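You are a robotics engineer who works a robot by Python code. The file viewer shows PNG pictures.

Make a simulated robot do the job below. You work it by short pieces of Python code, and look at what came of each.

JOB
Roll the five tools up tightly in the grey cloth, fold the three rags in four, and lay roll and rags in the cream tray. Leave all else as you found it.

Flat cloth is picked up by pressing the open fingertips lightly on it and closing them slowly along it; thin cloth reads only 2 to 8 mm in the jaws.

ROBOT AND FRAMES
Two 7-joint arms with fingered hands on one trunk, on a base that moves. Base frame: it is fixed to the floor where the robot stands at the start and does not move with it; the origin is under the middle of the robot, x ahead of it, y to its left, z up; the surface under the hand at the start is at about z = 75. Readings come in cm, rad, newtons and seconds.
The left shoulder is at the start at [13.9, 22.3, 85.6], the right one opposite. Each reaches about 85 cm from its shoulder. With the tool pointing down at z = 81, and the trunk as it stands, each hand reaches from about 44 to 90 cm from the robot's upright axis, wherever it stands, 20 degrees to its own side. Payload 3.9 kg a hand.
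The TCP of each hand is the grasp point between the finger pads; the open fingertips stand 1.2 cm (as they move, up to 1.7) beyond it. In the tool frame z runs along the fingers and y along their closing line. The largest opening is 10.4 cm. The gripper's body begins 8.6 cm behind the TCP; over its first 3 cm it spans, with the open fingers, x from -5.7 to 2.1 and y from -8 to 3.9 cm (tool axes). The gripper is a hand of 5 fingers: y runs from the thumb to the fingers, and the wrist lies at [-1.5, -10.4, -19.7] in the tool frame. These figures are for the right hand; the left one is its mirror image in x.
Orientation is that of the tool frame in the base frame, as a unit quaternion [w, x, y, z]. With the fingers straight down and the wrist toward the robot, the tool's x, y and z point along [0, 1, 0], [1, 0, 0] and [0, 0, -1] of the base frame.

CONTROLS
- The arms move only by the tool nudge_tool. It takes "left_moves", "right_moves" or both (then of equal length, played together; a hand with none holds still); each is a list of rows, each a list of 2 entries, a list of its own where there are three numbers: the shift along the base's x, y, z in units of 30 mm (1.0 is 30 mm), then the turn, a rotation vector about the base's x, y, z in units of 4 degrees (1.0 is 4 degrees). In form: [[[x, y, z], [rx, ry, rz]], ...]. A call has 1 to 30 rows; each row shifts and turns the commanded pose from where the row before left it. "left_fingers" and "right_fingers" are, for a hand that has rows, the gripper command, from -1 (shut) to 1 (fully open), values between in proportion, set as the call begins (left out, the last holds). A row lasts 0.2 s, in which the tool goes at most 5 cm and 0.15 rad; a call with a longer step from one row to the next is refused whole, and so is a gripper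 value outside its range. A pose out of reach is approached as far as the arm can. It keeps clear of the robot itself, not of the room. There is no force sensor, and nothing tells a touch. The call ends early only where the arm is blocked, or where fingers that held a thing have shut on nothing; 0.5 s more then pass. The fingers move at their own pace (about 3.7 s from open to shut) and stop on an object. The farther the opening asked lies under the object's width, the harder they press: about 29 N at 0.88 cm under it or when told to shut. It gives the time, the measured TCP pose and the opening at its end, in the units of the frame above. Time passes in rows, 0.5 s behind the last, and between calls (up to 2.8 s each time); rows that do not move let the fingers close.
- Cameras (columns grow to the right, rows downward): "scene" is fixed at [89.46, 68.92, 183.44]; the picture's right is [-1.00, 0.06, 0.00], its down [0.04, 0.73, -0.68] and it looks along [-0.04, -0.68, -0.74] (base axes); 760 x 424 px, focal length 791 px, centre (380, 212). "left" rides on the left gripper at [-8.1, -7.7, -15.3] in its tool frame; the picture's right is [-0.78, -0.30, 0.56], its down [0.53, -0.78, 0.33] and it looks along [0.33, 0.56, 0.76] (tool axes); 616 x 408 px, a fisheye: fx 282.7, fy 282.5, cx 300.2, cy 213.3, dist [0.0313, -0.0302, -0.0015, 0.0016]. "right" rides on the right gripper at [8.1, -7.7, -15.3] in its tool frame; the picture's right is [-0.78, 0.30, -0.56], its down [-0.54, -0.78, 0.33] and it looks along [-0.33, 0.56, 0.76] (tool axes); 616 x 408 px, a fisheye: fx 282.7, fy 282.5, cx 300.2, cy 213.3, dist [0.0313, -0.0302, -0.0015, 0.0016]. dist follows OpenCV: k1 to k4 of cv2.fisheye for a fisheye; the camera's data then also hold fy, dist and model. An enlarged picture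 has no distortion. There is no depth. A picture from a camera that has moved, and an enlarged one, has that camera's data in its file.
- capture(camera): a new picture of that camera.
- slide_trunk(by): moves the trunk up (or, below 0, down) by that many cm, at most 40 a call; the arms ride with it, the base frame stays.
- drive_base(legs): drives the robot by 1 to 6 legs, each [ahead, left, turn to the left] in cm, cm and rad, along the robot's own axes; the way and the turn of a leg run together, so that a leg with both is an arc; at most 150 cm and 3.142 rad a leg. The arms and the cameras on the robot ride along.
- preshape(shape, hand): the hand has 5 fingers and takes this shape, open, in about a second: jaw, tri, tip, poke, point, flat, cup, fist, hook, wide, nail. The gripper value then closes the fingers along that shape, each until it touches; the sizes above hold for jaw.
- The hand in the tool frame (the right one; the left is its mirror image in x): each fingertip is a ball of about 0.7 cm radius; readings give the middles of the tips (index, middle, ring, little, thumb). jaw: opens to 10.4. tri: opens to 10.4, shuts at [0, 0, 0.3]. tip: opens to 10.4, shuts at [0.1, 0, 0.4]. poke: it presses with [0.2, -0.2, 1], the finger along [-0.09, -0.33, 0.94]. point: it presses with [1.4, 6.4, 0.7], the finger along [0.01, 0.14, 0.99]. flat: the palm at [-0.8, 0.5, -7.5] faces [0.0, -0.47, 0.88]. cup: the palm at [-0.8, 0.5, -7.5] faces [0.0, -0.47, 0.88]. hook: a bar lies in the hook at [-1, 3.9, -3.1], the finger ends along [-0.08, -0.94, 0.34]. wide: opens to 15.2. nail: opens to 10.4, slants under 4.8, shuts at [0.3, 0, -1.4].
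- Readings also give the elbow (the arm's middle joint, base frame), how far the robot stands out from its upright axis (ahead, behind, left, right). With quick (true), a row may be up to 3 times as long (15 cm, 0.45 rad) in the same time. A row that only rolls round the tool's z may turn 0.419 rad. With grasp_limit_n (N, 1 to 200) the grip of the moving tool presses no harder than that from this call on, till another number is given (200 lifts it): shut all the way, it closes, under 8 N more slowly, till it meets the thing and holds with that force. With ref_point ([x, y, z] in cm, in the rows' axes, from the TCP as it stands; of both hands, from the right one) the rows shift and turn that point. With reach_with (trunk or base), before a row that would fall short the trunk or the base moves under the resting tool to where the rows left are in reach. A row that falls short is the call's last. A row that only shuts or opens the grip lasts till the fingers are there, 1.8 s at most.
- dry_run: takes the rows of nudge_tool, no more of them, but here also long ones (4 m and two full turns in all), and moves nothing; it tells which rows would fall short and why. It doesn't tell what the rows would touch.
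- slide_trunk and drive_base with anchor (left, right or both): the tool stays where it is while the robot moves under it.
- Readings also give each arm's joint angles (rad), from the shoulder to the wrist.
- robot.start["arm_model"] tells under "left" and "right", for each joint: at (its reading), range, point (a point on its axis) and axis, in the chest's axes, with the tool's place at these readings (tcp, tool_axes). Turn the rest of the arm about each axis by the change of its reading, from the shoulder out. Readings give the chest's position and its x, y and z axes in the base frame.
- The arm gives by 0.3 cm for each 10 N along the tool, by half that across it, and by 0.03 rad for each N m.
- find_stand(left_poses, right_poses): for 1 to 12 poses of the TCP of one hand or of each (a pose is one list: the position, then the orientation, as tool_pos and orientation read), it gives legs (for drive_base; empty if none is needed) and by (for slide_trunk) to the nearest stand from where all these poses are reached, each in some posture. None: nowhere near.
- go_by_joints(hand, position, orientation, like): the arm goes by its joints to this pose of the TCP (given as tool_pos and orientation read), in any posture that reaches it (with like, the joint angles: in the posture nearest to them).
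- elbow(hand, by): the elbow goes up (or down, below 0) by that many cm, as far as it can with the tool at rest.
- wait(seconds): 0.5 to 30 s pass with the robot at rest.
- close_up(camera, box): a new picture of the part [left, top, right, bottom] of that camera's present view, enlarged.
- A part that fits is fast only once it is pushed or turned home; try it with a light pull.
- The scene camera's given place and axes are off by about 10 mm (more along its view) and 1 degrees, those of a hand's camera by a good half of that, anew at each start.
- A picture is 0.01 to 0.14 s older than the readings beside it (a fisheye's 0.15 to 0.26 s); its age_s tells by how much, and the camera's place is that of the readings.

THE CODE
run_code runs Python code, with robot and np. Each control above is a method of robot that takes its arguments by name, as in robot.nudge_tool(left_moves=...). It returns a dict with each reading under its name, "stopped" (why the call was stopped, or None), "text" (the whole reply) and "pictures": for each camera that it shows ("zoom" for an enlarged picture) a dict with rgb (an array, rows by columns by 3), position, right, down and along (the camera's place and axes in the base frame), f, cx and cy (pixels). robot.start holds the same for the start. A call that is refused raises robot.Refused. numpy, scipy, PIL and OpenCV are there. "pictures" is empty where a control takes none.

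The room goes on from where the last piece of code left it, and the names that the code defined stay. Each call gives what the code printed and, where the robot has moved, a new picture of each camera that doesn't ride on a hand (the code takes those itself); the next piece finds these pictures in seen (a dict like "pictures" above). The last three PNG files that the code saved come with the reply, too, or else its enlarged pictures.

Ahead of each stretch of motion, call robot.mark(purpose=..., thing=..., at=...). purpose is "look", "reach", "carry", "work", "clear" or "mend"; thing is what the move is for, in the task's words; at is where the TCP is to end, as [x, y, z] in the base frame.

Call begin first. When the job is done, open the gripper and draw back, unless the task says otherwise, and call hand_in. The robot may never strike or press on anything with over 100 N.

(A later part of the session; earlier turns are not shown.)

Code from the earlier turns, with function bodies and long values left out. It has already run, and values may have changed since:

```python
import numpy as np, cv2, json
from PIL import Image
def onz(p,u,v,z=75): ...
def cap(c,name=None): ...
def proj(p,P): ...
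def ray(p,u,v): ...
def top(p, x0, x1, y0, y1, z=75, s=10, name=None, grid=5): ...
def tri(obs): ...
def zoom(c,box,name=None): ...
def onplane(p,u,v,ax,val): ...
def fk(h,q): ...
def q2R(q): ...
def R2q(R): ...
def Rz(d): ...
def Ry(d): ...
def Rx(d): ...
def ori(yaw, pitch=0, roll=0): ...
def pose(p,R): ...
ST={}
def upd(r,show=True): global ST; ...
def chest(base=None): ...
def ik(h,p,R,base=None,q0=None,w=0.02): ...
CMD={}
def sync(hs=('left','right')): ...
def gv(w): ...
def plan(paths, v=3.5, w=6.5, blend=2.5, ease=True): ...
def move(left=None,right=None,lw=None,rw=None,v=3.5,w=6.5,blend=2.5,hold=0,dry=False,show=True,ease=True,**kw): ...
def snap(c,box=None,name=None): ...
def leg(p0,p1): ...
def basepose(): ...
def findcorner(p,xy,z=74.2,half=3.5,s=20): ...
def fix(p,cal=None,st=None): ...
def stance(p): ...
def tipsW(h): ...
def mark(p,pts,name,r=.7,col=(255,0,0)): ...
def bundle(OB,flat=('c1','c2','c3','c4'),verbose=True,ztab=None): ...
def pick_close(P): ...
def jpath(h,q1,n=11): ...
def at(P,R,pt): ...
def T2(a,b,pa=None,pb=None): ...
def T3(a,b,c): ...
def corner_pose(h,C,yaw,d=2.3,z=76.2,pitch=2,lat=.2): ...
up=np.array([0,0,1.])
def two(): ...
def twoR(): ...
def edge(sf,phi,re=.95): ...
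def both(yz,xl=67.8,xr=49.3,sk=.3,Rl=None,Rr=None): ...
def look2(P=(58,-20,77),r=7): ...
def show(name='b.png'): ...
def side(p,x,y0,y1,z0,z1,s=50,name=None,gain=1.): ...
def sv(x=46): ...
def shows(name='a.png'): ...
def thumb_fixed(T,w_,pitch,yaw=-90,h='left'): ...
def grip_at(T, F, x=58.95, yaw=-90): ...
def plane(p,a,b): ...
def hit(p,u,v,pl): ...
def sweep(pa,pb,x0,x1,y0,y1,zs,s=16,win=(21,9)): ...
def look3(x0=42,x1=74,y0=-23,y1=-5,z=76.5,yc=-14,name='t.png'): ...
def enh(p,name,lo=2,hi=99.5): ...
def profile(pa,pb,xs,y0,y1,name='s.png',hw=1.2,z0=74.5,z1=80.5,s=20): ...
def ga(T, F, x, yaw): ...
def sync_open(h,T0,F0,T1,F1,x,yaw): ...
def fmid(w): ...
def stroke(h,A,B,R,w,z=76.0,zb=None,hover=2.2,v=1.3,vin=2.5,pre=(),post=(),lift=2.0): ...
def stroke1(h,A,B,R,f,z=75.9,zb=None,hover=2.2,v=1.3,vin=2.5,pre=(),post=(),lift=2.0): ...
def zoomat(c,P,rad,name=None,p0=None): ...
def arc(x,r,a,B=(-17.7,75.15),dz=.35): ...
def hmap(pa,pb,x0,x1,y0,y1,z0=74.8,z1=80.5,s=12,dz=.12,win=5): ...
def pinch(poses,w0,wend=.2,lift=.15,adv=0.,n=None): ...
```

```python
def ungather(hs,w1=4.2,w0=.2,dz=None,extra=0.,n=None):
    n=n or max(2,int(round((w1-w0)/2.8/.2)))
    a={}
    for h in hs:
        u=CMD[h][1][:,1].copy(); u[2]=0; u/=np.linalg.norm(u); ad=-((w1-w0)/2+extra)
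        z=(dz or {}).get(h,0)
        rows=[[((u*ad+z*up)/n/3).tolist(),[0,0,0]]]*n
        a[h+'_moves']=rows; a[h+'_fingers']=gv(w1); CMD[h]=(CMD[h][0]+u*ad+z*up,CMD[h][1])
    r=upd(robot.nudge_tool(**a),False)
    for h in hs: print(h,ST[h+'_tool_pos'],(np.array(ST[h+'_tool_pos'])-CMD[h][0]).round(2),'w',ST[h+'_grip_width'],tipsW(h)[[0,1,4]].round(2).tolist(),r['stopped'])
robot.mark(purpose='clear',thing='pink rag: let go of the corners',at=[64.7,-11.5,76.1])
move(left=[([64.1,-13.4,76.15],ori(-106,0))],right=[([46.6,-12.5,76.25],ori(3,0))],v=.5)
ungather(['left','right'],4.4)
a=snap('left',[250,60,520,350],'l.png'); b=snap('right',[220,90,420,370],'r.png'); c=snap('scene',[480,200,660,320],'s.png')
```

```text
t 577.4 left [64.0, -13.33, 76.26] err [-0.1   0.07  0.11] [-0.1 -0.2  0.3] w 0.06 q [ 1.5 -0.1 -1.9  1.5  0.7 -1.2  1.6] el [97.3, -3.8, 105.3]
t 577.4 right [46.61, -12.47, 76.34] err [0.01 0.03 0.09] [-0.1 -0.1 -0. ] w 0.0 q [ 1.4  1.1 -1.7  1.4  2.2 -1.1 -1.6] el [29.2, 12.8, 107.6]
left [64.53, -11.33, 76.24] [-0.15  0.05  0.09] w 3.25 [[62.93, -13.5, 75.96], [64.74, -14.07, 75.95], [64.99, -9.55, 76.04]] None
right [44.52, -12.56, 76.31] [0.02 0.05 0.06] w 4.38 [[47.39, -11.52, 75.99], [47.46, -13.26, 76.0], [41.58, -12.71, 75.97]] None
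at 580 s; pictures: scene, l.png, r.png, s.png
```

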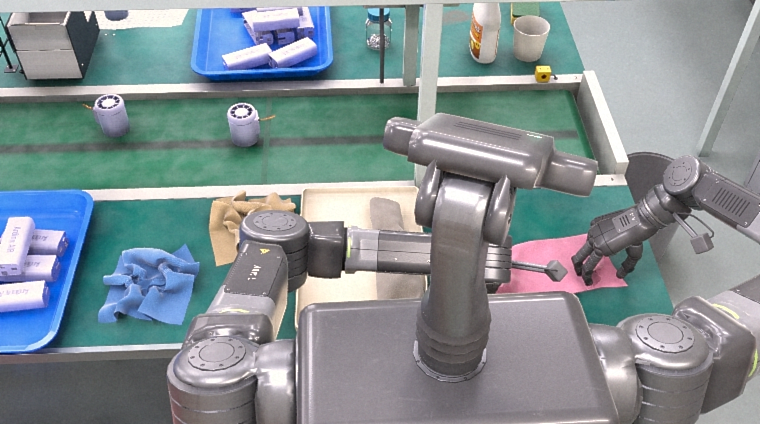

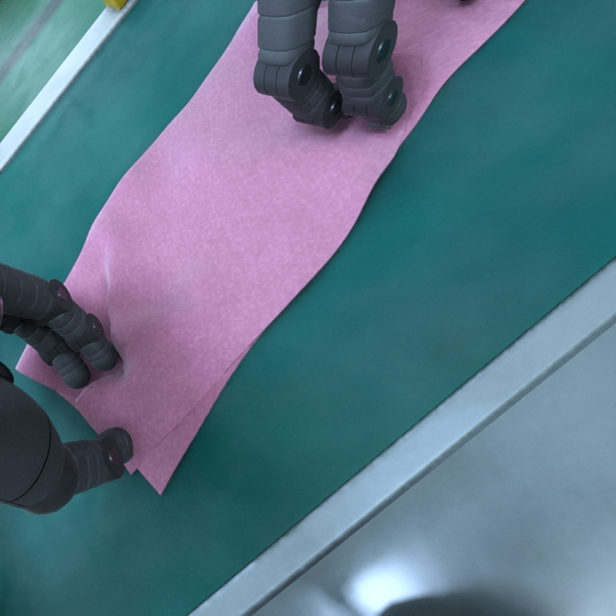

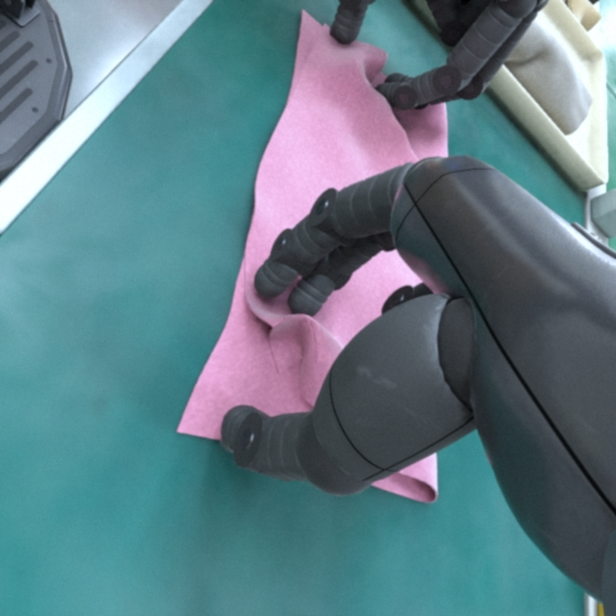

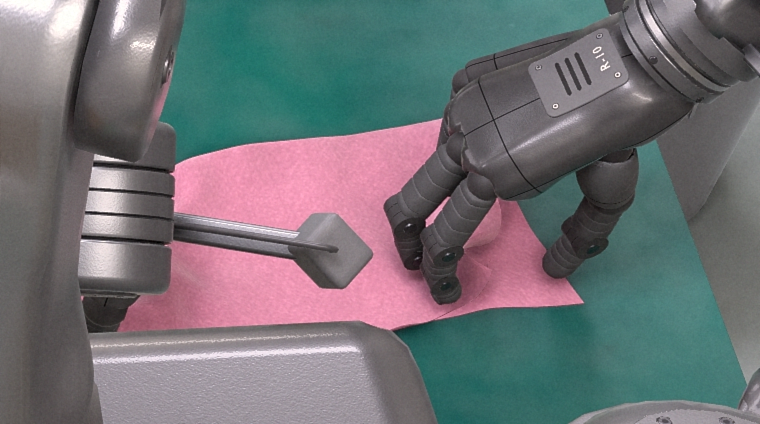

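```python
a=snap('left',[245,190,365,310],'l.png'); b=snap('right',[250,200,360,310],'r.png'); c=snap('scene',[560,235,640,305],'s.png')
```

```text
at 580 s; pictures: l.png, r.png, s.png
```

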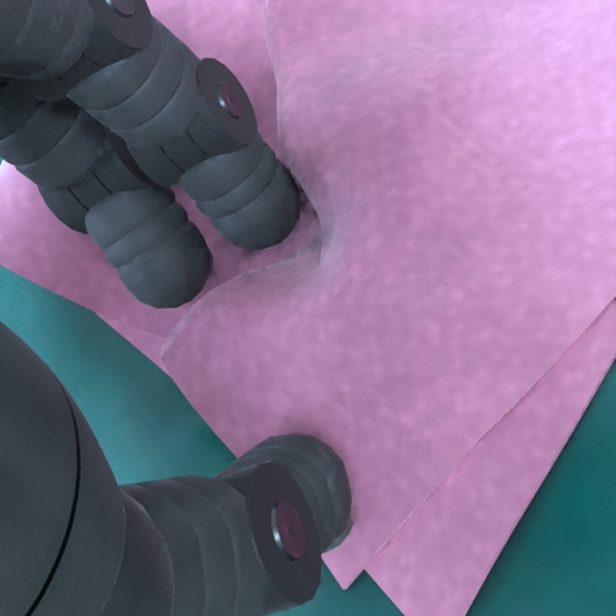

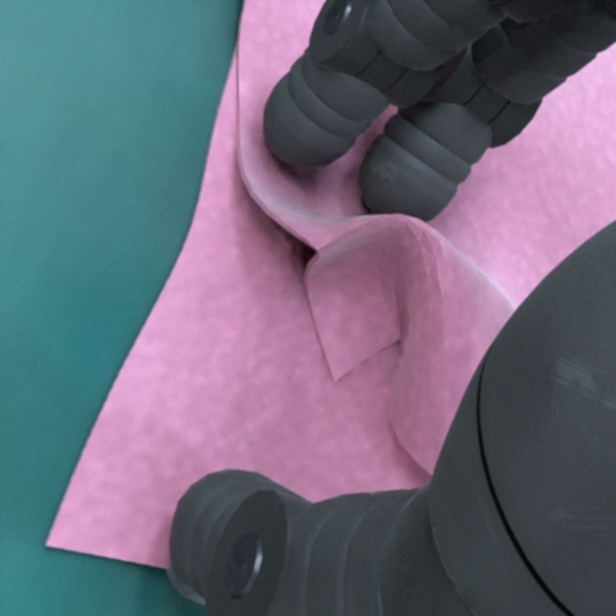

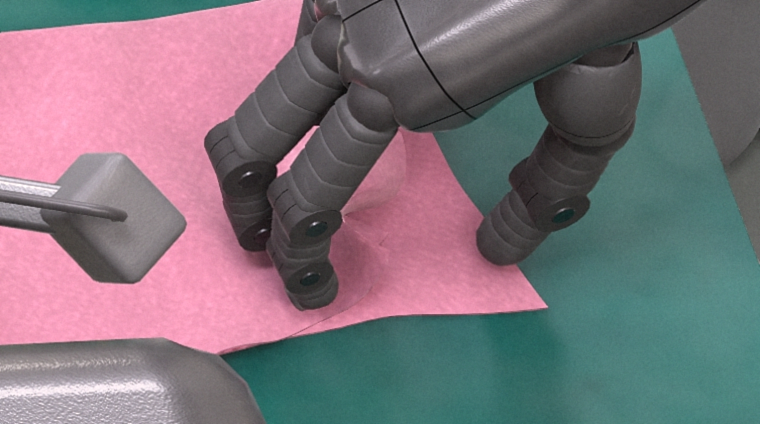

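```python
print(onz(fix(b),337,379,75.4),onz(fix(b),47,545,75.2),onz(fix(a),345,589,75.4))
robot.mark(purpose='clear',thing='pink rag',at=[64.7,-11.4,80])
move(left=[(CMD['left'][0]+3.5*up,None)],right=[(CMD['right'][0]+2.5*up,None)],v=1.5)
a=snap('left',[230,60,520,350],'l.png'); b=snap('right',[220,150,400,340],'r.png'); c=snap('scene',[520,215,660,315],'s.png')
```

```text
[ 44.42 -13.65  75.4 ] [ 40.54 -10.91  75.2 ] [65.33 -8.41 75.4 ]
t 581.7 left [64.52, -11.3, 79.63] err [-0.16  0.08 -0.02] [-0.  -0.1  0.3] w 4.17 q [ 1.2 -0.  -1.6  1.6  0.5 -1.5  1.4] el [99.3, -2.1, 99.2]
t 581.7 right [44.48, -12.53, 78.64] err [-0.02  0.08 -0.11] [-0.2 -0.1 -0. ] w 4.46 q [ 1.4  1.2 -1.7  1.4  2.2 -1.2 -1.6] el [28.7, 13.7, 108.4]
at 582 s; pictures: scene, l.png, r.png, s.png
```

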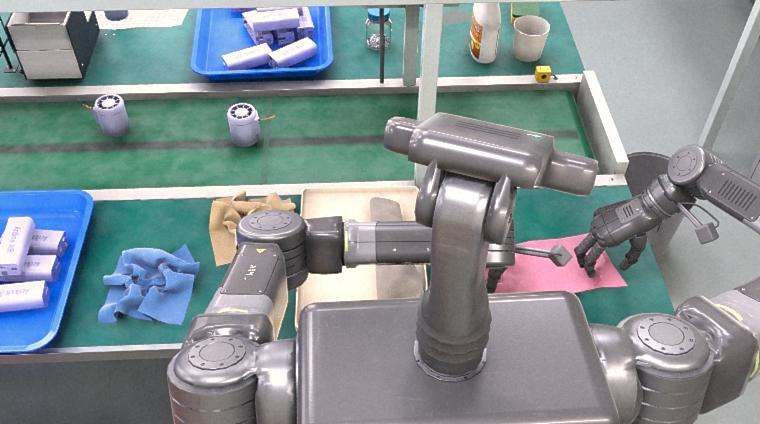

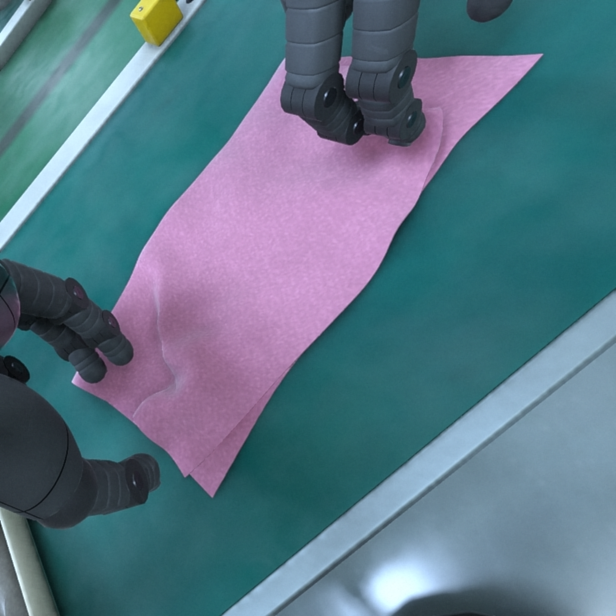

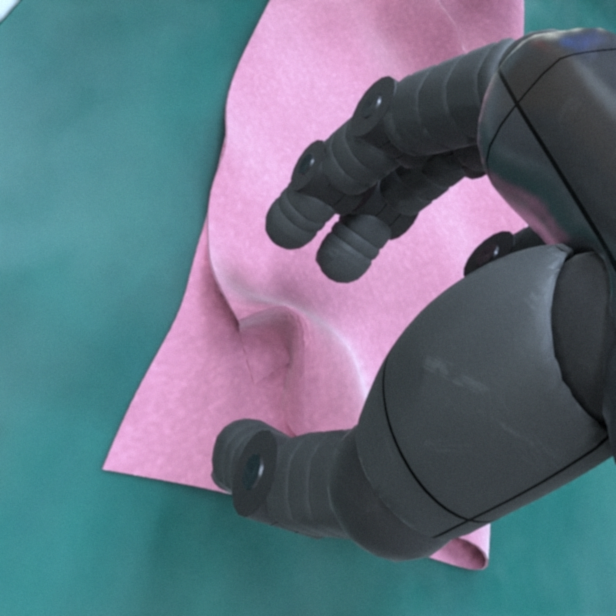

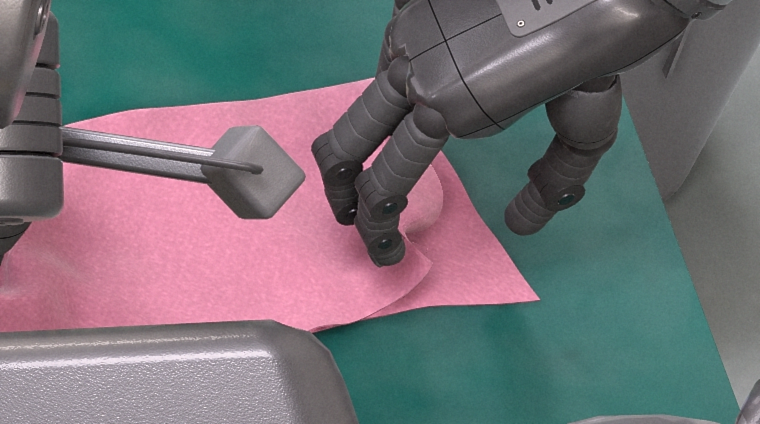

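```python
tip=onz(fix(b),255,385,75.4); mid=onz(fix(b),268,345,75.6); print(tip,mid)
R=ori(6,8); f=np.array(ST['right_fingertips'][4]); print(f)
path,vs=stroke1('right',(45.15,-13.55),(41.9,-11.9),R,f,z=75.93,hover=1.6,v=.9,lift=2.5)
robot.mark(purpose='work',thing='pink rag: smooth the corner out',at=path[2][0].tolist())
move(right=path,v=vs,blend=.4)
a=snap('left',[230,60,520,350],'l.png'); b=snap('right',[220,130,420,340],'r.png'); c=snap('scene',[520,215,660,315],'s.png')
```

```text
[ 44.38 -13.64  75.4 ] [ 45.48 -13.45  75.6 ]
[ 0.01 -2.94  0.33]
t 584.0 right [44.69, -11.57, 79.04] err [-0.06  0.04 -0.1 ] [ 0.  -0.2 -0.2] w 4.41 q [ 1.3  1.2 -1.6  1.3  2.4 -1.3 -1.8] el [28.6, 14.0, 107.7]
at 584 s; pictures: scene, l.png, r.png, s.png
```

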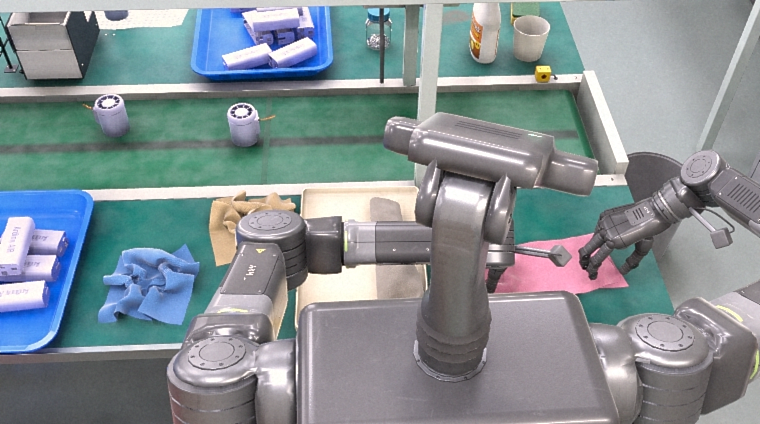

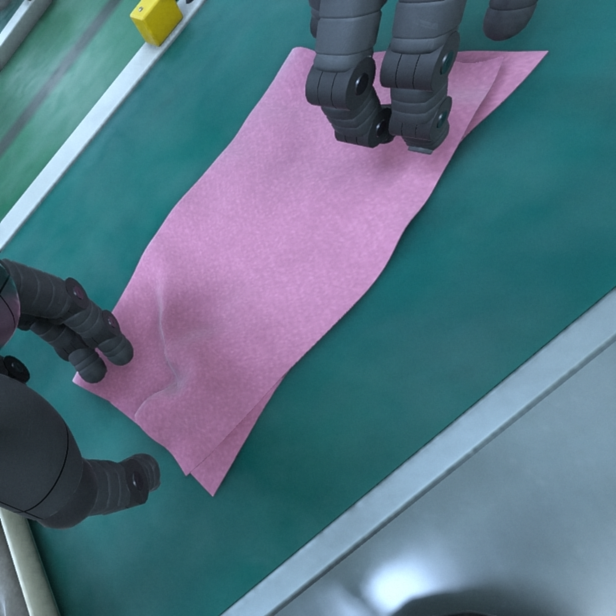

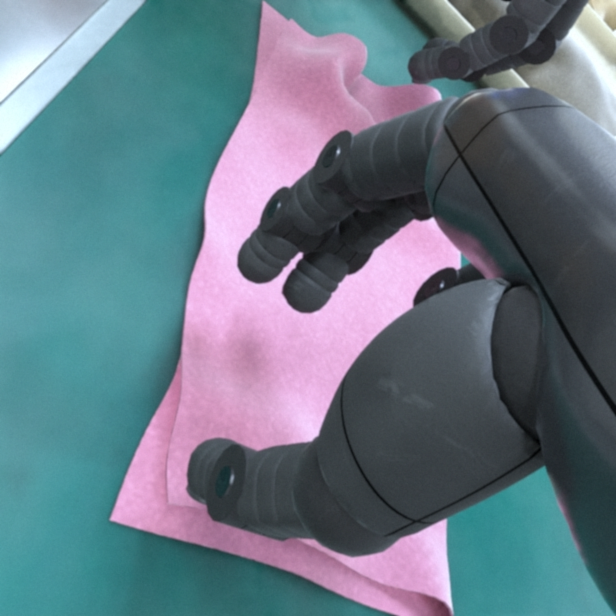

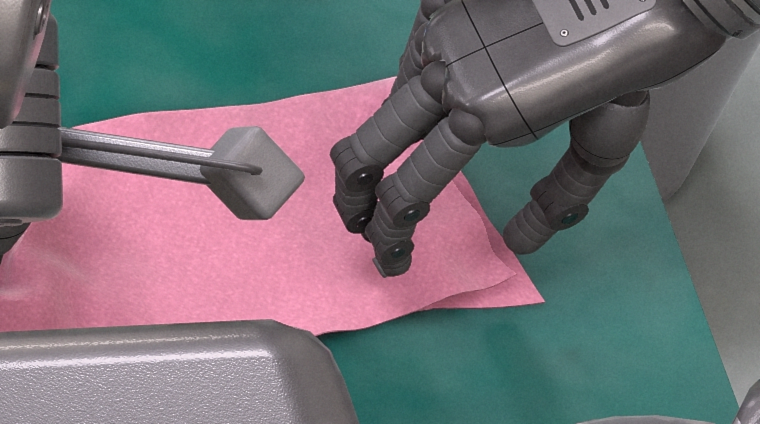

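```python
pl=snap('left'); pr=snap('right')
i1=top(fix(a),36,72,-27,-3,75.4,25,None,2); i2=top(fix(pr),36,72,-27,-3,75.4,25,None,2)
Image.fromarray(i1).save('l.png'); Image.fromarray(i2).save('r.png')
a2=snap('left',[240,190,350,300],'s.png')
for nm,(u,v) in dict(botL=(213,496),topL=(187,475),foldL=(72,380),foldR=(297,47),topR=(506,56),botR=(548,51)).items(): print(nm,onz(fix(a),u,v,75.3))
```

```text
botL [64.76 -6.95 75.3 ]
topL [65.2  -8.52 75.3 ]
foldL [ 67.84 -18.28  75.3 ]
foldR [ 43.14 -22.81  75.3 ]
topR [ 41.41 -11.98  75.3 ]
botR [ 40.88 -10.7   75.3 ]
at 584 s; pictures: l.png, r.png, s.png
```

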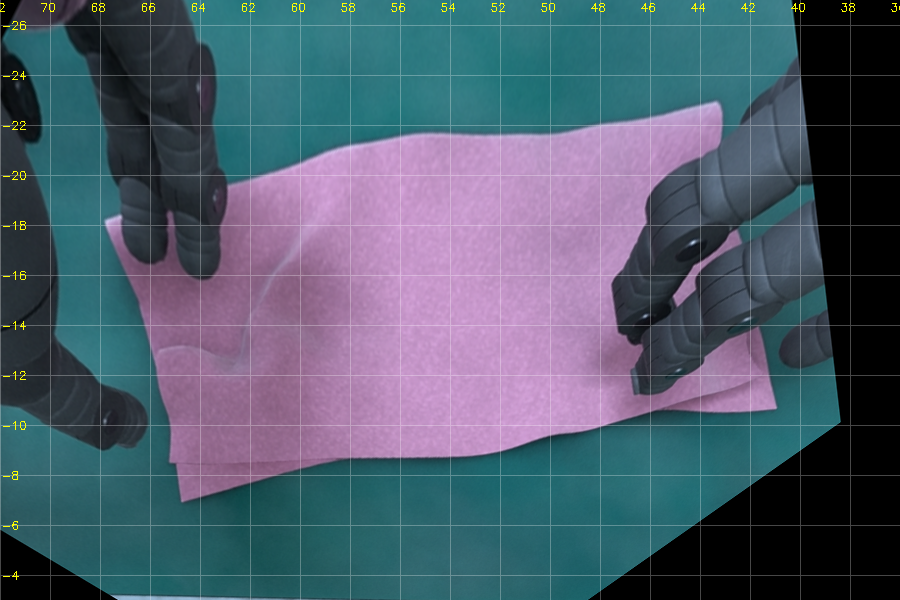

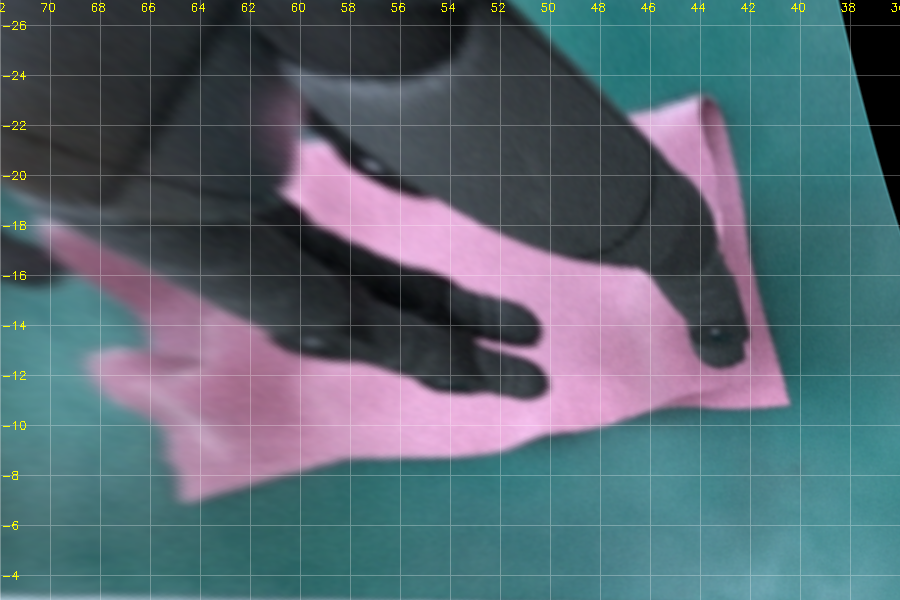

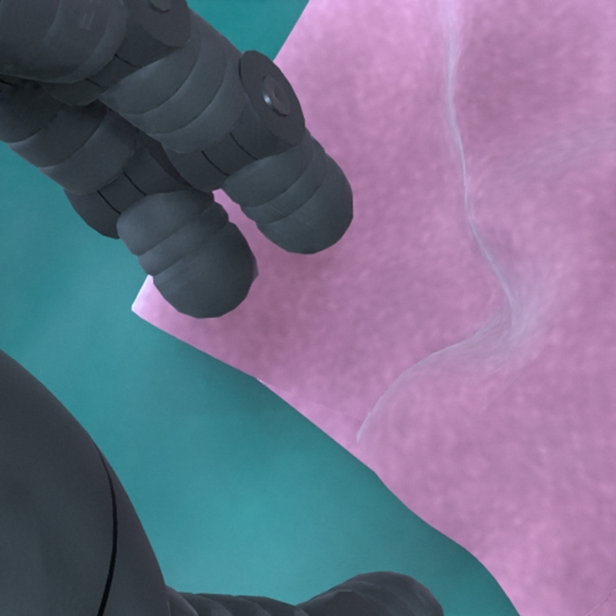

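```python
b2=zoomat('right',[66,-14,76],6,'r.png')
uvr=proj(fix(pr),np.array([70.2,-18.0,75.4]))
print(tri([(fix(a),72,380),(fix(pr),*uvr)]))
RL=ori(-166,0,-6); RR=ori(13,0,-6)
for h,p,R in(('left',[64,-18.2,76],RL),('right',[61.4,-9.2,76],RR)):
    for P,Rr in((p,R),(np.array(p)+[0,0,23],R),(np.array(p)+[37,1,23],Rz(-10)@R),(np.array(p)+[20,1,13],Rz(-10)@R),(np.array(p)+[30,1,1],Rz(-10)@R),(np.array(p)+[30,-15,1],Rz(-10)@R),(np.array(p)+[37,-15,23],Rz(-10)@R)):
        q,e,m,el=ik(h,P,Rr); print(h,np.round(P,1),q.round(2),round(e,2),round(m,2),el.round(0))
```

```text
(array([ 67.04, -16.84,  76.94]), [0.01, 0.01])
left [ 64.  -18.2  76. ] [ 1.2  -0.03 -1.35  1.01  1.4  -0.94 -0.41] 0.0 0.37 [100.  -2.  98.]
left [ 64.  -18.2  99. ] [ 1.64  0.02 -1.33  1.16  1.68 -1.17 -0.18] 0.0 0.42 [101.  -5. 112.]
left [101.  -17.2  99. ] [ 1.57  0.87 -1.25  1.48  2.05 -1.48 -0.83] 0.0 0.53 [126.   6. 111.]
left [ 84.  -17.2  89. ] [ 1.35  0.53 -1.23  1.5   1.74 -1.24 -0.59] 0.0 0.76 [117.  -0. 104.]
left [ 94.  -17.2  77. ] [ 1.07  0.68 -1.14  1.41  1.71 -1.2  -0.94] 0.0 0.8 [121.   5.  98.]
left [ 94.  -33.2  77. ] [ 1.39  0.1  -1.27  0.13  1.93 -1.35 -1.57] 1.9 0.1 [104.  -4. 104.]
left [101.  -33.2  99. ] [ 1.72  0.2  -1.02  0.13  1.68 -1.73 -1.45] 1.27 0.1 [107.  -4. 115.]
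right [61.4 -9.2 76. ] [ 0.89  0.94 -1.07  1.77  1.69 -1.15 -1.24] 0.0 0.74 [32. 13. 98.]
right [61.4 -9.2 99. ] [ 1.52  1.03 -1.19  1.89  2.05 -1.39 -0.96] 0.0 0.62 [ 31.  10. 110.]
right [98.4 -8.2 99. ] [ 1.69  0.04 -1.41  1.56  1.58 -1.09 -0.13] 0.0 0.44 [ 58.  -5. 114.]
right [81.4 -8.2 89. ] [ 1.35  0.55 -1.33  1.95  1.46 -1.1  -0.33] 0.0 0.57 [ 42.   0. 104.]
right [91.4 -8.2 77. ] [ 1.09  0.24 -1.38  1.65  1.14 -1.01 -0.35] 0.0 0.64 [52.  1. 95.]
right [ 91.4 -24.2  77. ] [ 1.24 -0.02 -1.28  0.83  1.53 -1.02 -1.  ] 0.0 0.38 [ 60.  -2. 100.]
right [ 98.4 -24.2  99. ] [ 1.68 -0.21 -1.3   0.68  1.76 -1.22 -0.82] 0.0 0.19 [ 66.  -4. 114.]
at 584 s; pictures: r.png
```

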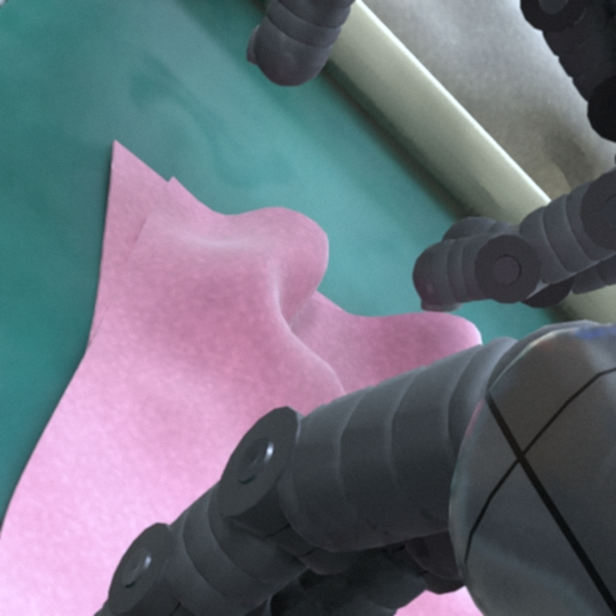

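```python
R=ori(-110,-8); F=np.array(ST['left_fingertips']); f=F[:2].mean(0); print(F)
path,vs=stroke1('left',(64.1,-14.5),(65.2,-17.6),R,f,z=75.82,hover=2.2,v=.9,lift=3.0)
robot.mark(purpose='work',thing='pink rag: smooth the fold',at=path[2][0].tolist())
move(left=path,v=vs,blend=.4)
a=snap('left',[200,130,420,350],'l.png'); b=zoomat('right',[65,-14,76],7,'r.png')
pl=snap('left'); Image.fromarray(top(fix(pl),50,72,-25,-3,75.4,30,None,2)).save('s.png')
```

```text
[[-0.91  2.9   0.44]
 [ 0.9   2.96  0.38]
 [ 2.51 -0.7  -5.54]
 [ 3.76 -0.9  -6.2 ]
 [-0.03 -3.    0.35]]
t 586.5 left [66.08, -14.86, 79.72] err [-0.1   0.07 -0.01] [-0.2 -0.2  0. ] w 4.17 q [ 1.3 -0.  -1.5  1.5  0.7 -1.4  1.1] el [100.1, -2.7, 100.6]
at 587 s; pictures: scene, l.png, r.png, s.png
```

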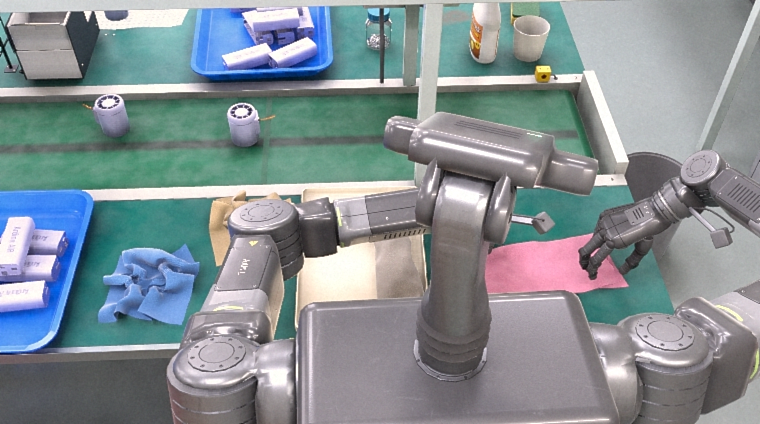

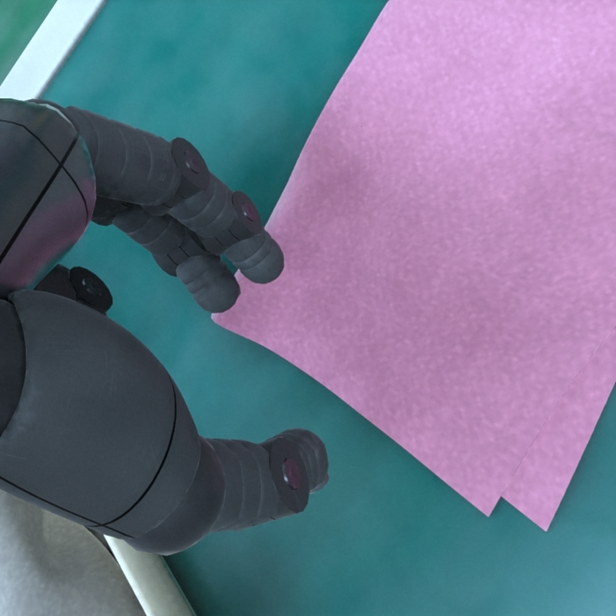

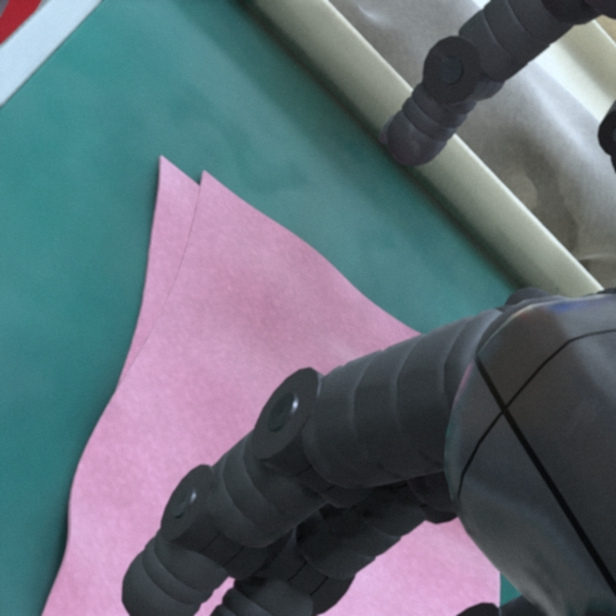

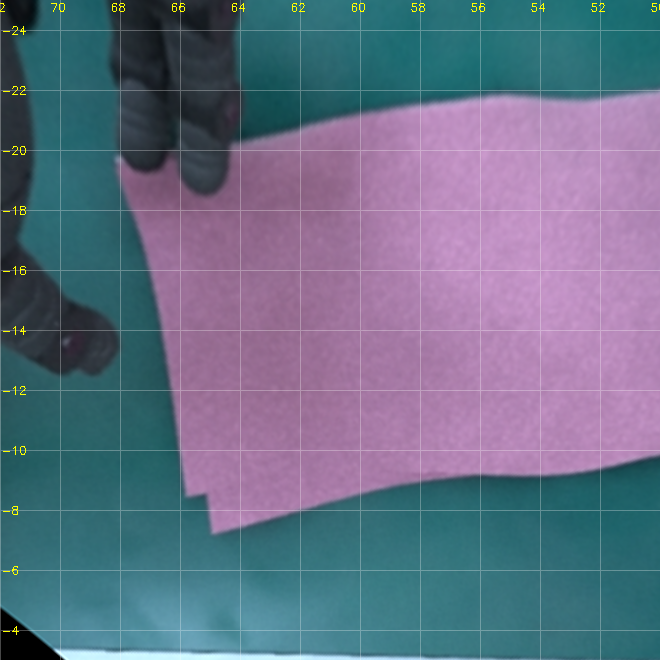

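```python
print(onz(fix(a),546,530,75.2),onz(fix(b),162,155,75.2),onz(fix(a),489,516,75.4),onz(fix(b),204,171,75.4))
RL=ori(-167,0,-6); RR=ori(13,0,-6)
FL=np.array(ST['left_fingertips']); FR=np.array(ST['right_fingertips']); print(FL,FR)
PL=np.array([66.7,-18.1,0])-RL@FL[4]; PL[2]=76.0
PR=np.array([64.15,-7.95,0])-RR@FR[0]; PR[2]=76.0
print(PL,PR, PL+FL@RL.T, PR+FR@RR.T)
move(left=[(PL+3.7*up,RL),(PL+1.6*up,RL)],right=[([56,-9.3,79.3],RR),(PR+1.6*up,RR)],v=[3.5,2],dry=True)
```

```text
[64.95 -7.18 75.2 ] [64.56 -7.07 75.2 ] [65.76 -8.4  75.4 ] [65.11 -8.26 75.4 ]
[[-0.91  2.9   0.44]
 [ 0.9   2.96  0.38]
 [ 2.51 -0.7  -5.54]
 [ 3.76 -0.9  -6.2 ]
 [-0.03 -3.    0.35]] [[ 0.89  2.92  0.33]
 [-0.85  2.9   0.33]
 [-2.51 -0.63 -5.5 ]
 [-3.68 -0.77 -6.21]
 [ 0.01 -2.94  0.33]]
[ 63.79 -18.84  76.  ] [61.5  -9.44 76.  ] [[ 60.75 -18.57  75.66]
 [ 61.1  -20.34  75.53]
 [ 65.17 -21.68  81.25]
 [ 65.66 -22.91  81.77]
 [ 66.7  -18.1   75.66]] [[ 64.15  -7.95  75.58]
 [ 64.52  -9.64  75.76]
 [ 61.31 -11.45  81.73]
 [ 61.42 -12.54  82.56]
 [ 58.64 -10.12  75.67]]
dry 13 every row is in reach
left fingertips at the last pose, as now bent (base frame): [[60.7, -18.5, 77.4], [61.1, -20.3, 77.2], [65.1, -21.6, 82.9], [65.5, -22.8, 83.5], [66.6, -18.1, 77.4]]
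right fingertips at the last pose, as now bent (base frame): [[64.1, -7.9, 77.1], [64.5, -9.6, 77.4], [61.2, -11.4, 83.3], [61.4, -12.5, 84.1], [58.5, -10.1, 77.3]]
at 587 s; pictures: scene
```

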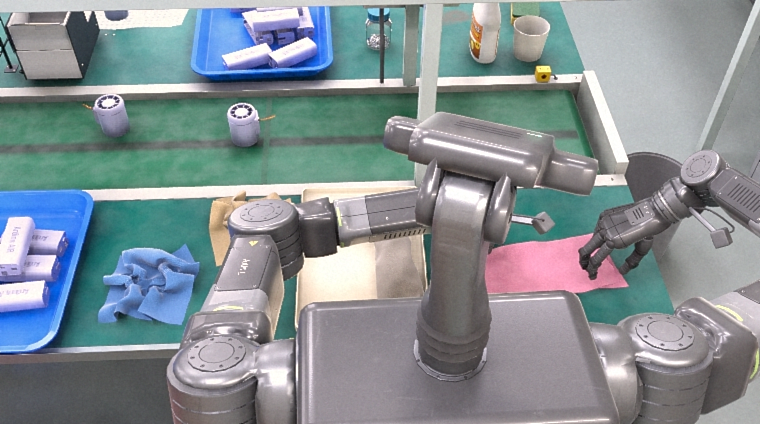

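```python
PL+=[-.1,.3,0]; PR+=[-.1,0,0]
robot.mark(purpose='reach',thing='pink rag: end of the strip, for the second fold',at=PL.tolist())
move(left=[(PL+3.5*up,RL),(PL+1.5*up,RL)],right=[([55,-9.5,79.3],RR),(PR+1.5*up,RR)],v=[3.5,2],lw=4.3,rw=4.3)
a=snap('left',None,'l.png'); b=snap('right',None,'r.png')
pr=zoomat('right',[63,-9,75.5],4.5,'s.png')
print(tipsW('left')[[0,1,4]],tipsW('right')[[0,1,4]])
```

```text
t 589.9 left [63.59, -18.5, 77.46] err [-0.1   0.04 -0.04] [0.1 0.1 0.1] w 4.17 q [ 1.3 -0.  -1.4  1.   1.5 -0.9 -0.4] el [99.7, -2.5, 100.3]
t 589.9 right [61.49, -9.38, 77.41] err [ 0.09  0.06 -0.09] [ 0.1 -0.4 -0.3] w 4.28 q [ 1.4  1.  -1.7  1.8  2.  -0.9 -1.3] el [31.3, 9.5, 107.4]
[[ 60.55 -18.23  77.12]
 [ 60.9  -20.    76.99]
 [ 66.5  -17.75  77.11]] [[ 64.03  -7.91  76.94]
 [ 64.4   -9.74  77.14]
 [ 58.63 -10.05  77.06]]
at 590 s; pictures: scene, l.png, r.png, s.png
```

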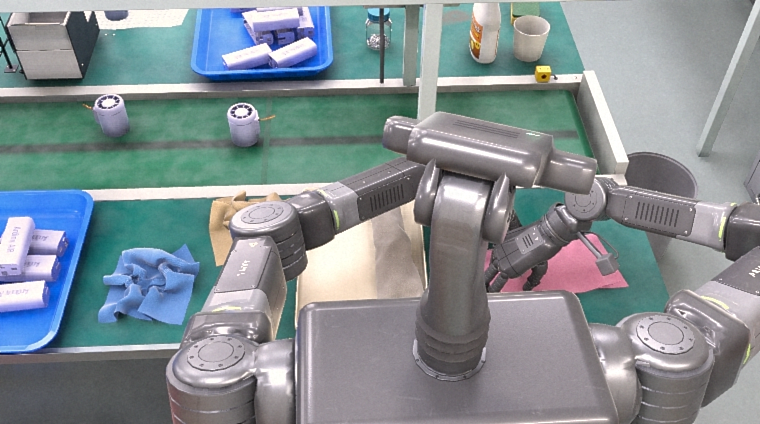

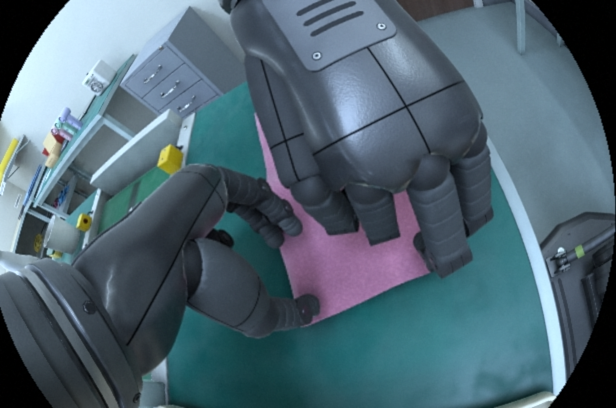

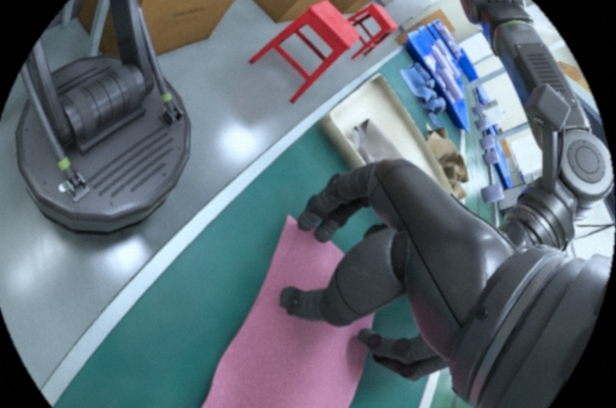

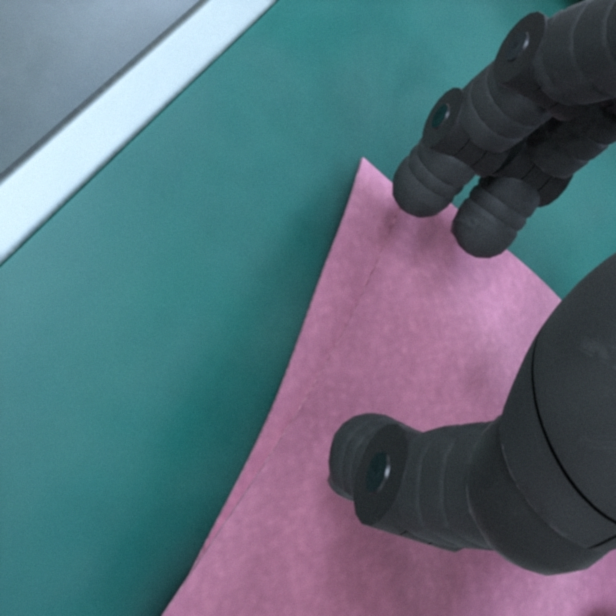

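```python
q=fix(pr)
for nm,(u,v,z) in dict(corner=(362,157,75.2),topedge=(392,228,75.4),topedge2=(345,325,75.4),botedge=(330,245,75.2),idxball=(422,188,76.94)).items(): print(nm,onz(q,u,v,z))
print(proj(q,tipsW('right')[0]))
a=zoomat('left',[64,-18,75.5],5,'l.png')
im=a['rgb'].copy()
for t in tipsW('left')[[0,1,4]]:
    for z,c in((t[2],(255,255,0)),(75.5,(255,0,0))):
        uv=proj(fix(a),np.array([t[0],t[1],z])); cv2.circle(im,(int(uv[0]),int(uv[1])),4,c,-1)
Image.fromarray(im).save('l.png')
im=pr['rgb'].copy()
for t in tipsW('right')[[0,1,4]]:
    for z,c in((t[2],(255,255,0)),(75.3,(255,0,0))):
        uv=proj(q,np.array([t[0],t[1],z])); cv2.circle(im,(int(uv[0]),int(uv[1])),4,c,-1)
Image.fromarray(im).save('r.png')
```

```text
corner [64.69 -7.04 75.2 ]
topedge [63.8  -8.56 75.4 ]
topedge2 [61.14 -8.91 75.4 ]
botedge [62.38 -7.66 75.2 ]
idxball [63.93 -7.97 76.94]
[422.16 183.07]
at 590 s; pictures: l.png, r.png
```

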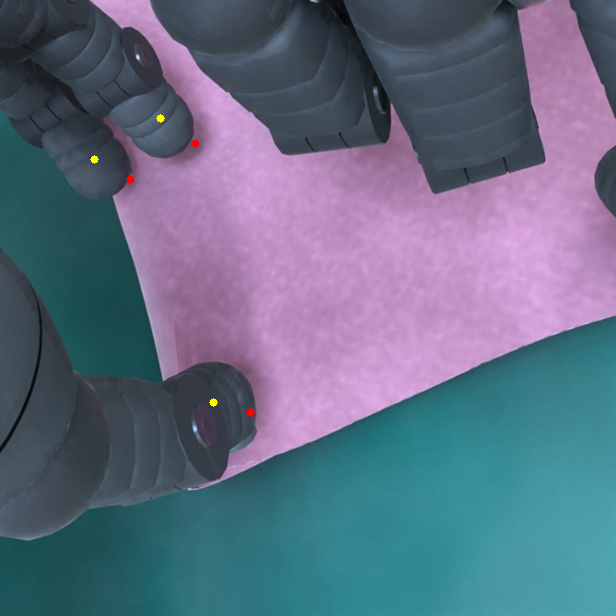

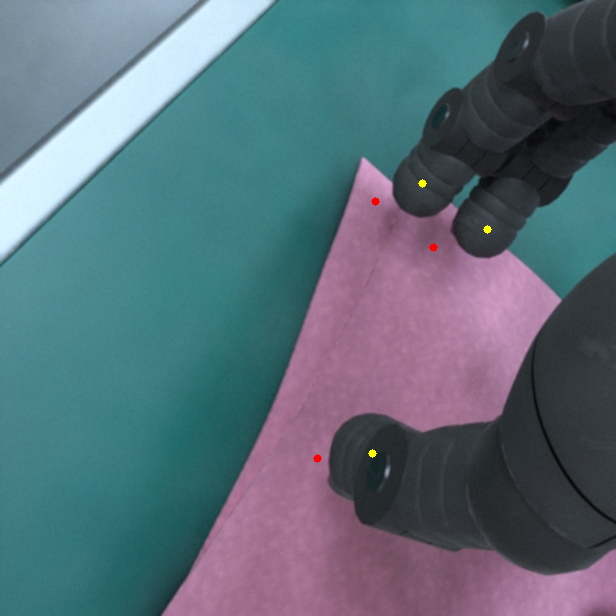

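```python
PL[2]=76.08; PR[2]=76.07; PR[1]+=.05
move(left=[(PL,RL)],right=[(PR,RR)],v=.8,grasp_limit_n=12)
print(tipsW('left')[[0,1,4]],tipsW('right')[[0,1,4]])
pinch({'left':0,'right':0},4.3,adv={'left':1.7,'right':-1.7})
a=zoomat('left',[61,-15,76],8,'l.png'); b=zoomat('right',[60,-10,76],6,'r.png')
```

```text
t 590.7 left [63.53, -18.45, 76.32] err [-0.16  0.09  0.24] [0.  0.1 0.1] w 4.2 q [ 1.3 -0.  -1.5  1.   1.6 -0.9 -0.4] el [99.4, -2.6, 100.7]
t 590.7 right [61.52, -9.32, 76.31] err [0.12 0.07 0.24] [0.1 0.1 0.3] w 4.31 q [ 1.4  1.  -1.7  1.8  2.  -0.9 -1.3] el [31.6, 9.2, 107.0]
[[ 60.49 -18.18  75.98]
 [ 60.84 -19.95  75.85]
 [ 66.34 -17.77  75.98]] [[ 64.04  -7.83  75.82]
 [ 64.43  -9.66  76.02]
 [ 58.66 -10.02  75.98]]
left [61.96, -18.81, 76.27] w 0.51 gaps [1.75 1.78] None
right [59.85, -9.76, 76.39] w 0.0 gaps [1.32 1.05] None
at 594 s; pictures: scene, l.png, r.png
```

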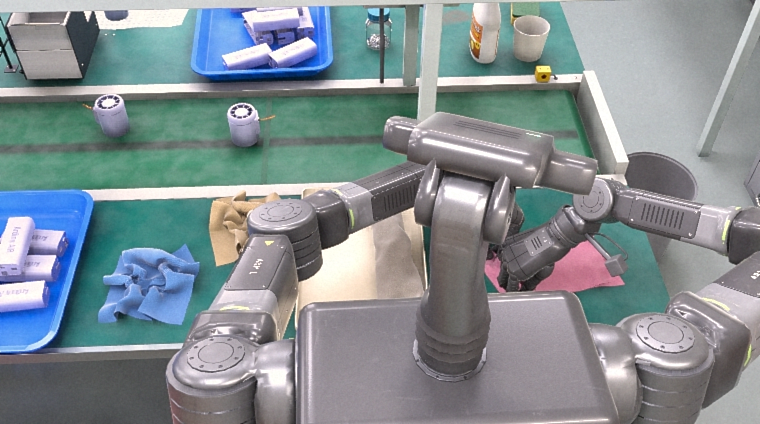

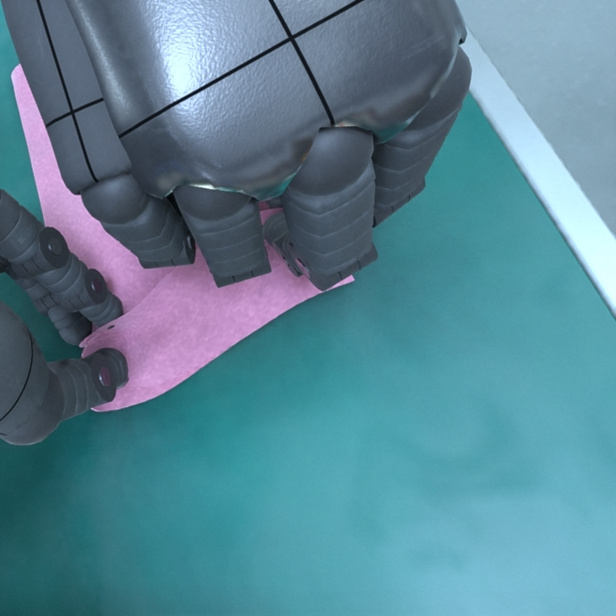

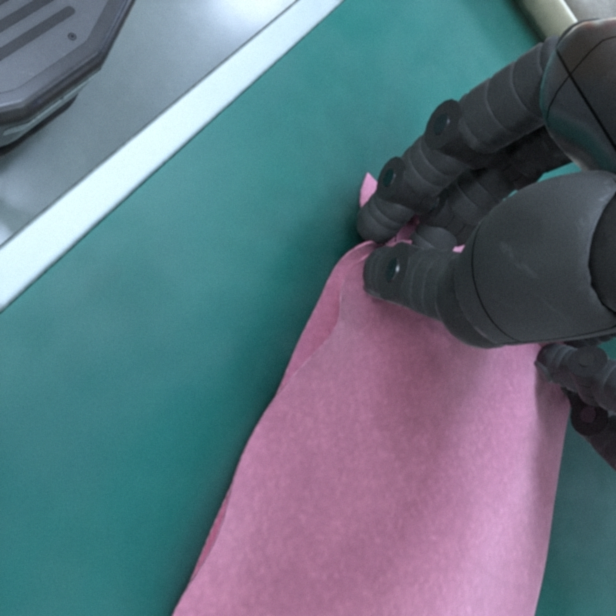

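```python
robot.mark(purpose='carry',thing='pink rag, to be folded into the cream tray',at=[100,-17,102])
L0,R0=CMD['left'][0].copy(),CMD['right'][0].copy()
move(left=[(L0+[0,0,2],None),(L0+[0,0,12],None)],right=[(R0+[0,0,2],None),(R0+[0,0,12],None)],v=[1.2,2.5])
a=snap('left',None,'l.png'); b=snap('right',None,'r.png'); c=snap('scene',[460,180,660,320],'s.png')
for h in('left','right'): f=np.array(ST[h+'_fingertips']); print((f[:2,1]-f[4,1]).round(2))
```

```text
t 595.5 left [61.85, -18.8, 88.26] err [-0.19  0.12  0.03] [0.1 0.1 0.1] w 0.0 q [ 1.5 -0.  -1.5  1.1  1.7 -1.  -0.3] el [99.2, -4.5, 108.0]
t 595.5 right [59.69, -9.74, 88.15] err [-0.05  0.03 -0.07] [0.1 0.1 0.3] w 0.0 q [ 1.6  1.1 -1.7  1.9  2.1 -1.1 -1.2] el [29.8, 11.2, 111.5]
[1.54 1.37]
[1.29 0.97]
at 596 s; pictures: scene, l.png, r.png, s.png
```

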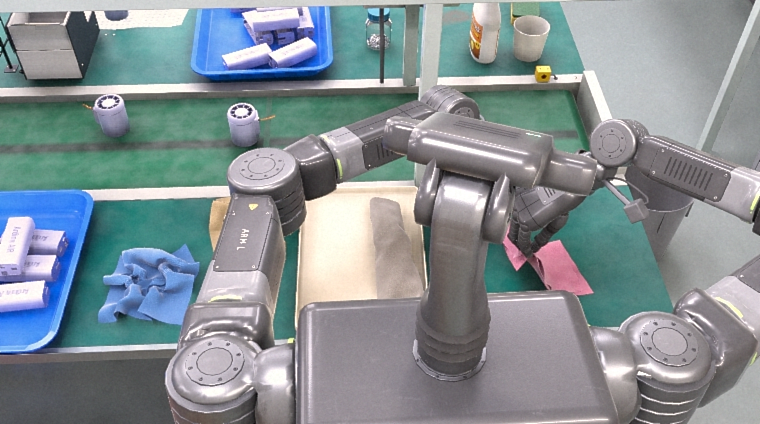

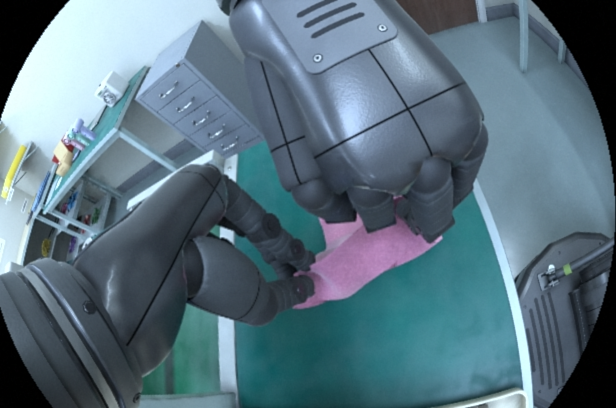

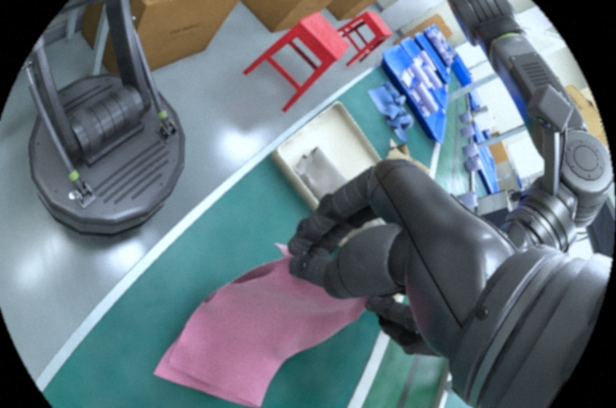

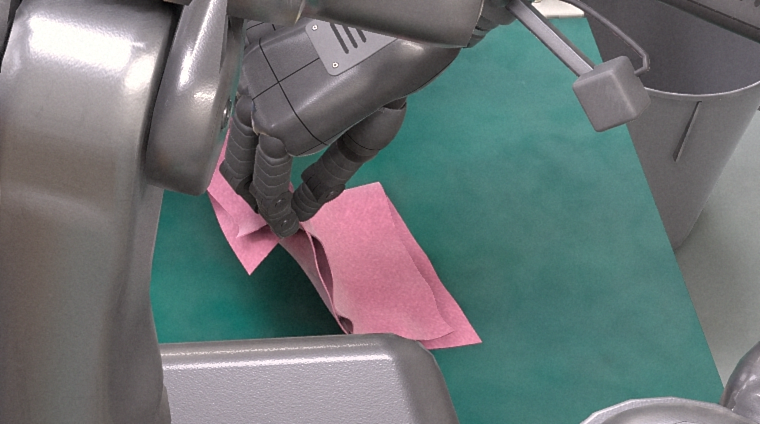

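```python
Lc,Rc_=CMD['left'],CMD['right']; M0=(Lc[0]+Rc_[0])/2; GR={'left':(Lc[0]-M0,Lc[1]),'right':(Rc_[0]-M0,Rc_[1])}
def two(pts):
    return {h:[(np.array(m,float)+Rz(a)@GR[h][0],Rz(a)@GR[h][1]) for m,a in pts] for h in GR}
P=two([([64,-14.2,101.5],-2),([92,-13,101.5],-14),([100.3,-12.9,100],-15)])
move(**P,v=[3,3.2,2],blend=4,dry=True)
move(**P,v=[3,3.2,2],blend=4)
a=snap('left',None,'l.png'); b=snap('right',None,'r.png'); c=snap('scene',[230,110,450,330],'s.png')
for h in('left','right'): f=np.array(ST[h+'_fingertips']); print((f[:2,1]-f[4,1]).round(2))
```

```text
dry 19 every row is in reach
left fingertips at the last pose, as now bent (base frame): [[100.2, -16.7, 99.9], [100.3, -18.4, 99.7], [100.4, -20.7, 106.4], [100.5, -22.0, 106.7], [101.7, -17.5, 99.8]]
right fingertips at the last pose, as now bent (base frame): [[101.0, -7.3, 99.5], [100.7, -9.0, 99.5], [99.9, -10.0, 106.7], [99.8, -11.1, 107.4], [99.8, -8.0, 99.6]]
t 599.9 left [100.28, -17.57, 100.02] err [0.06 0.05 0.01] [-0.2  0.2  0.1] w 0.0 q [ 1.6  0.8 -1.2  1.4  2.1 -1.6 -0.9] el [125.1, 4.0, 111.2]
t 599.9 right [100.6, -8.2, 100.0] err [ 0.22 -0.02  0.  ] [-0.1 -0.   0.1] w 0.0 q [ 2.  -0.  -1.7  1.5  1.8 -0.8 -0. ] el [60.0, -3.1, 122.5]
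[1.54 1.37]
[1.29 0.97]
at 600 s; pictures: scene, l.png, r.png, s.png
```

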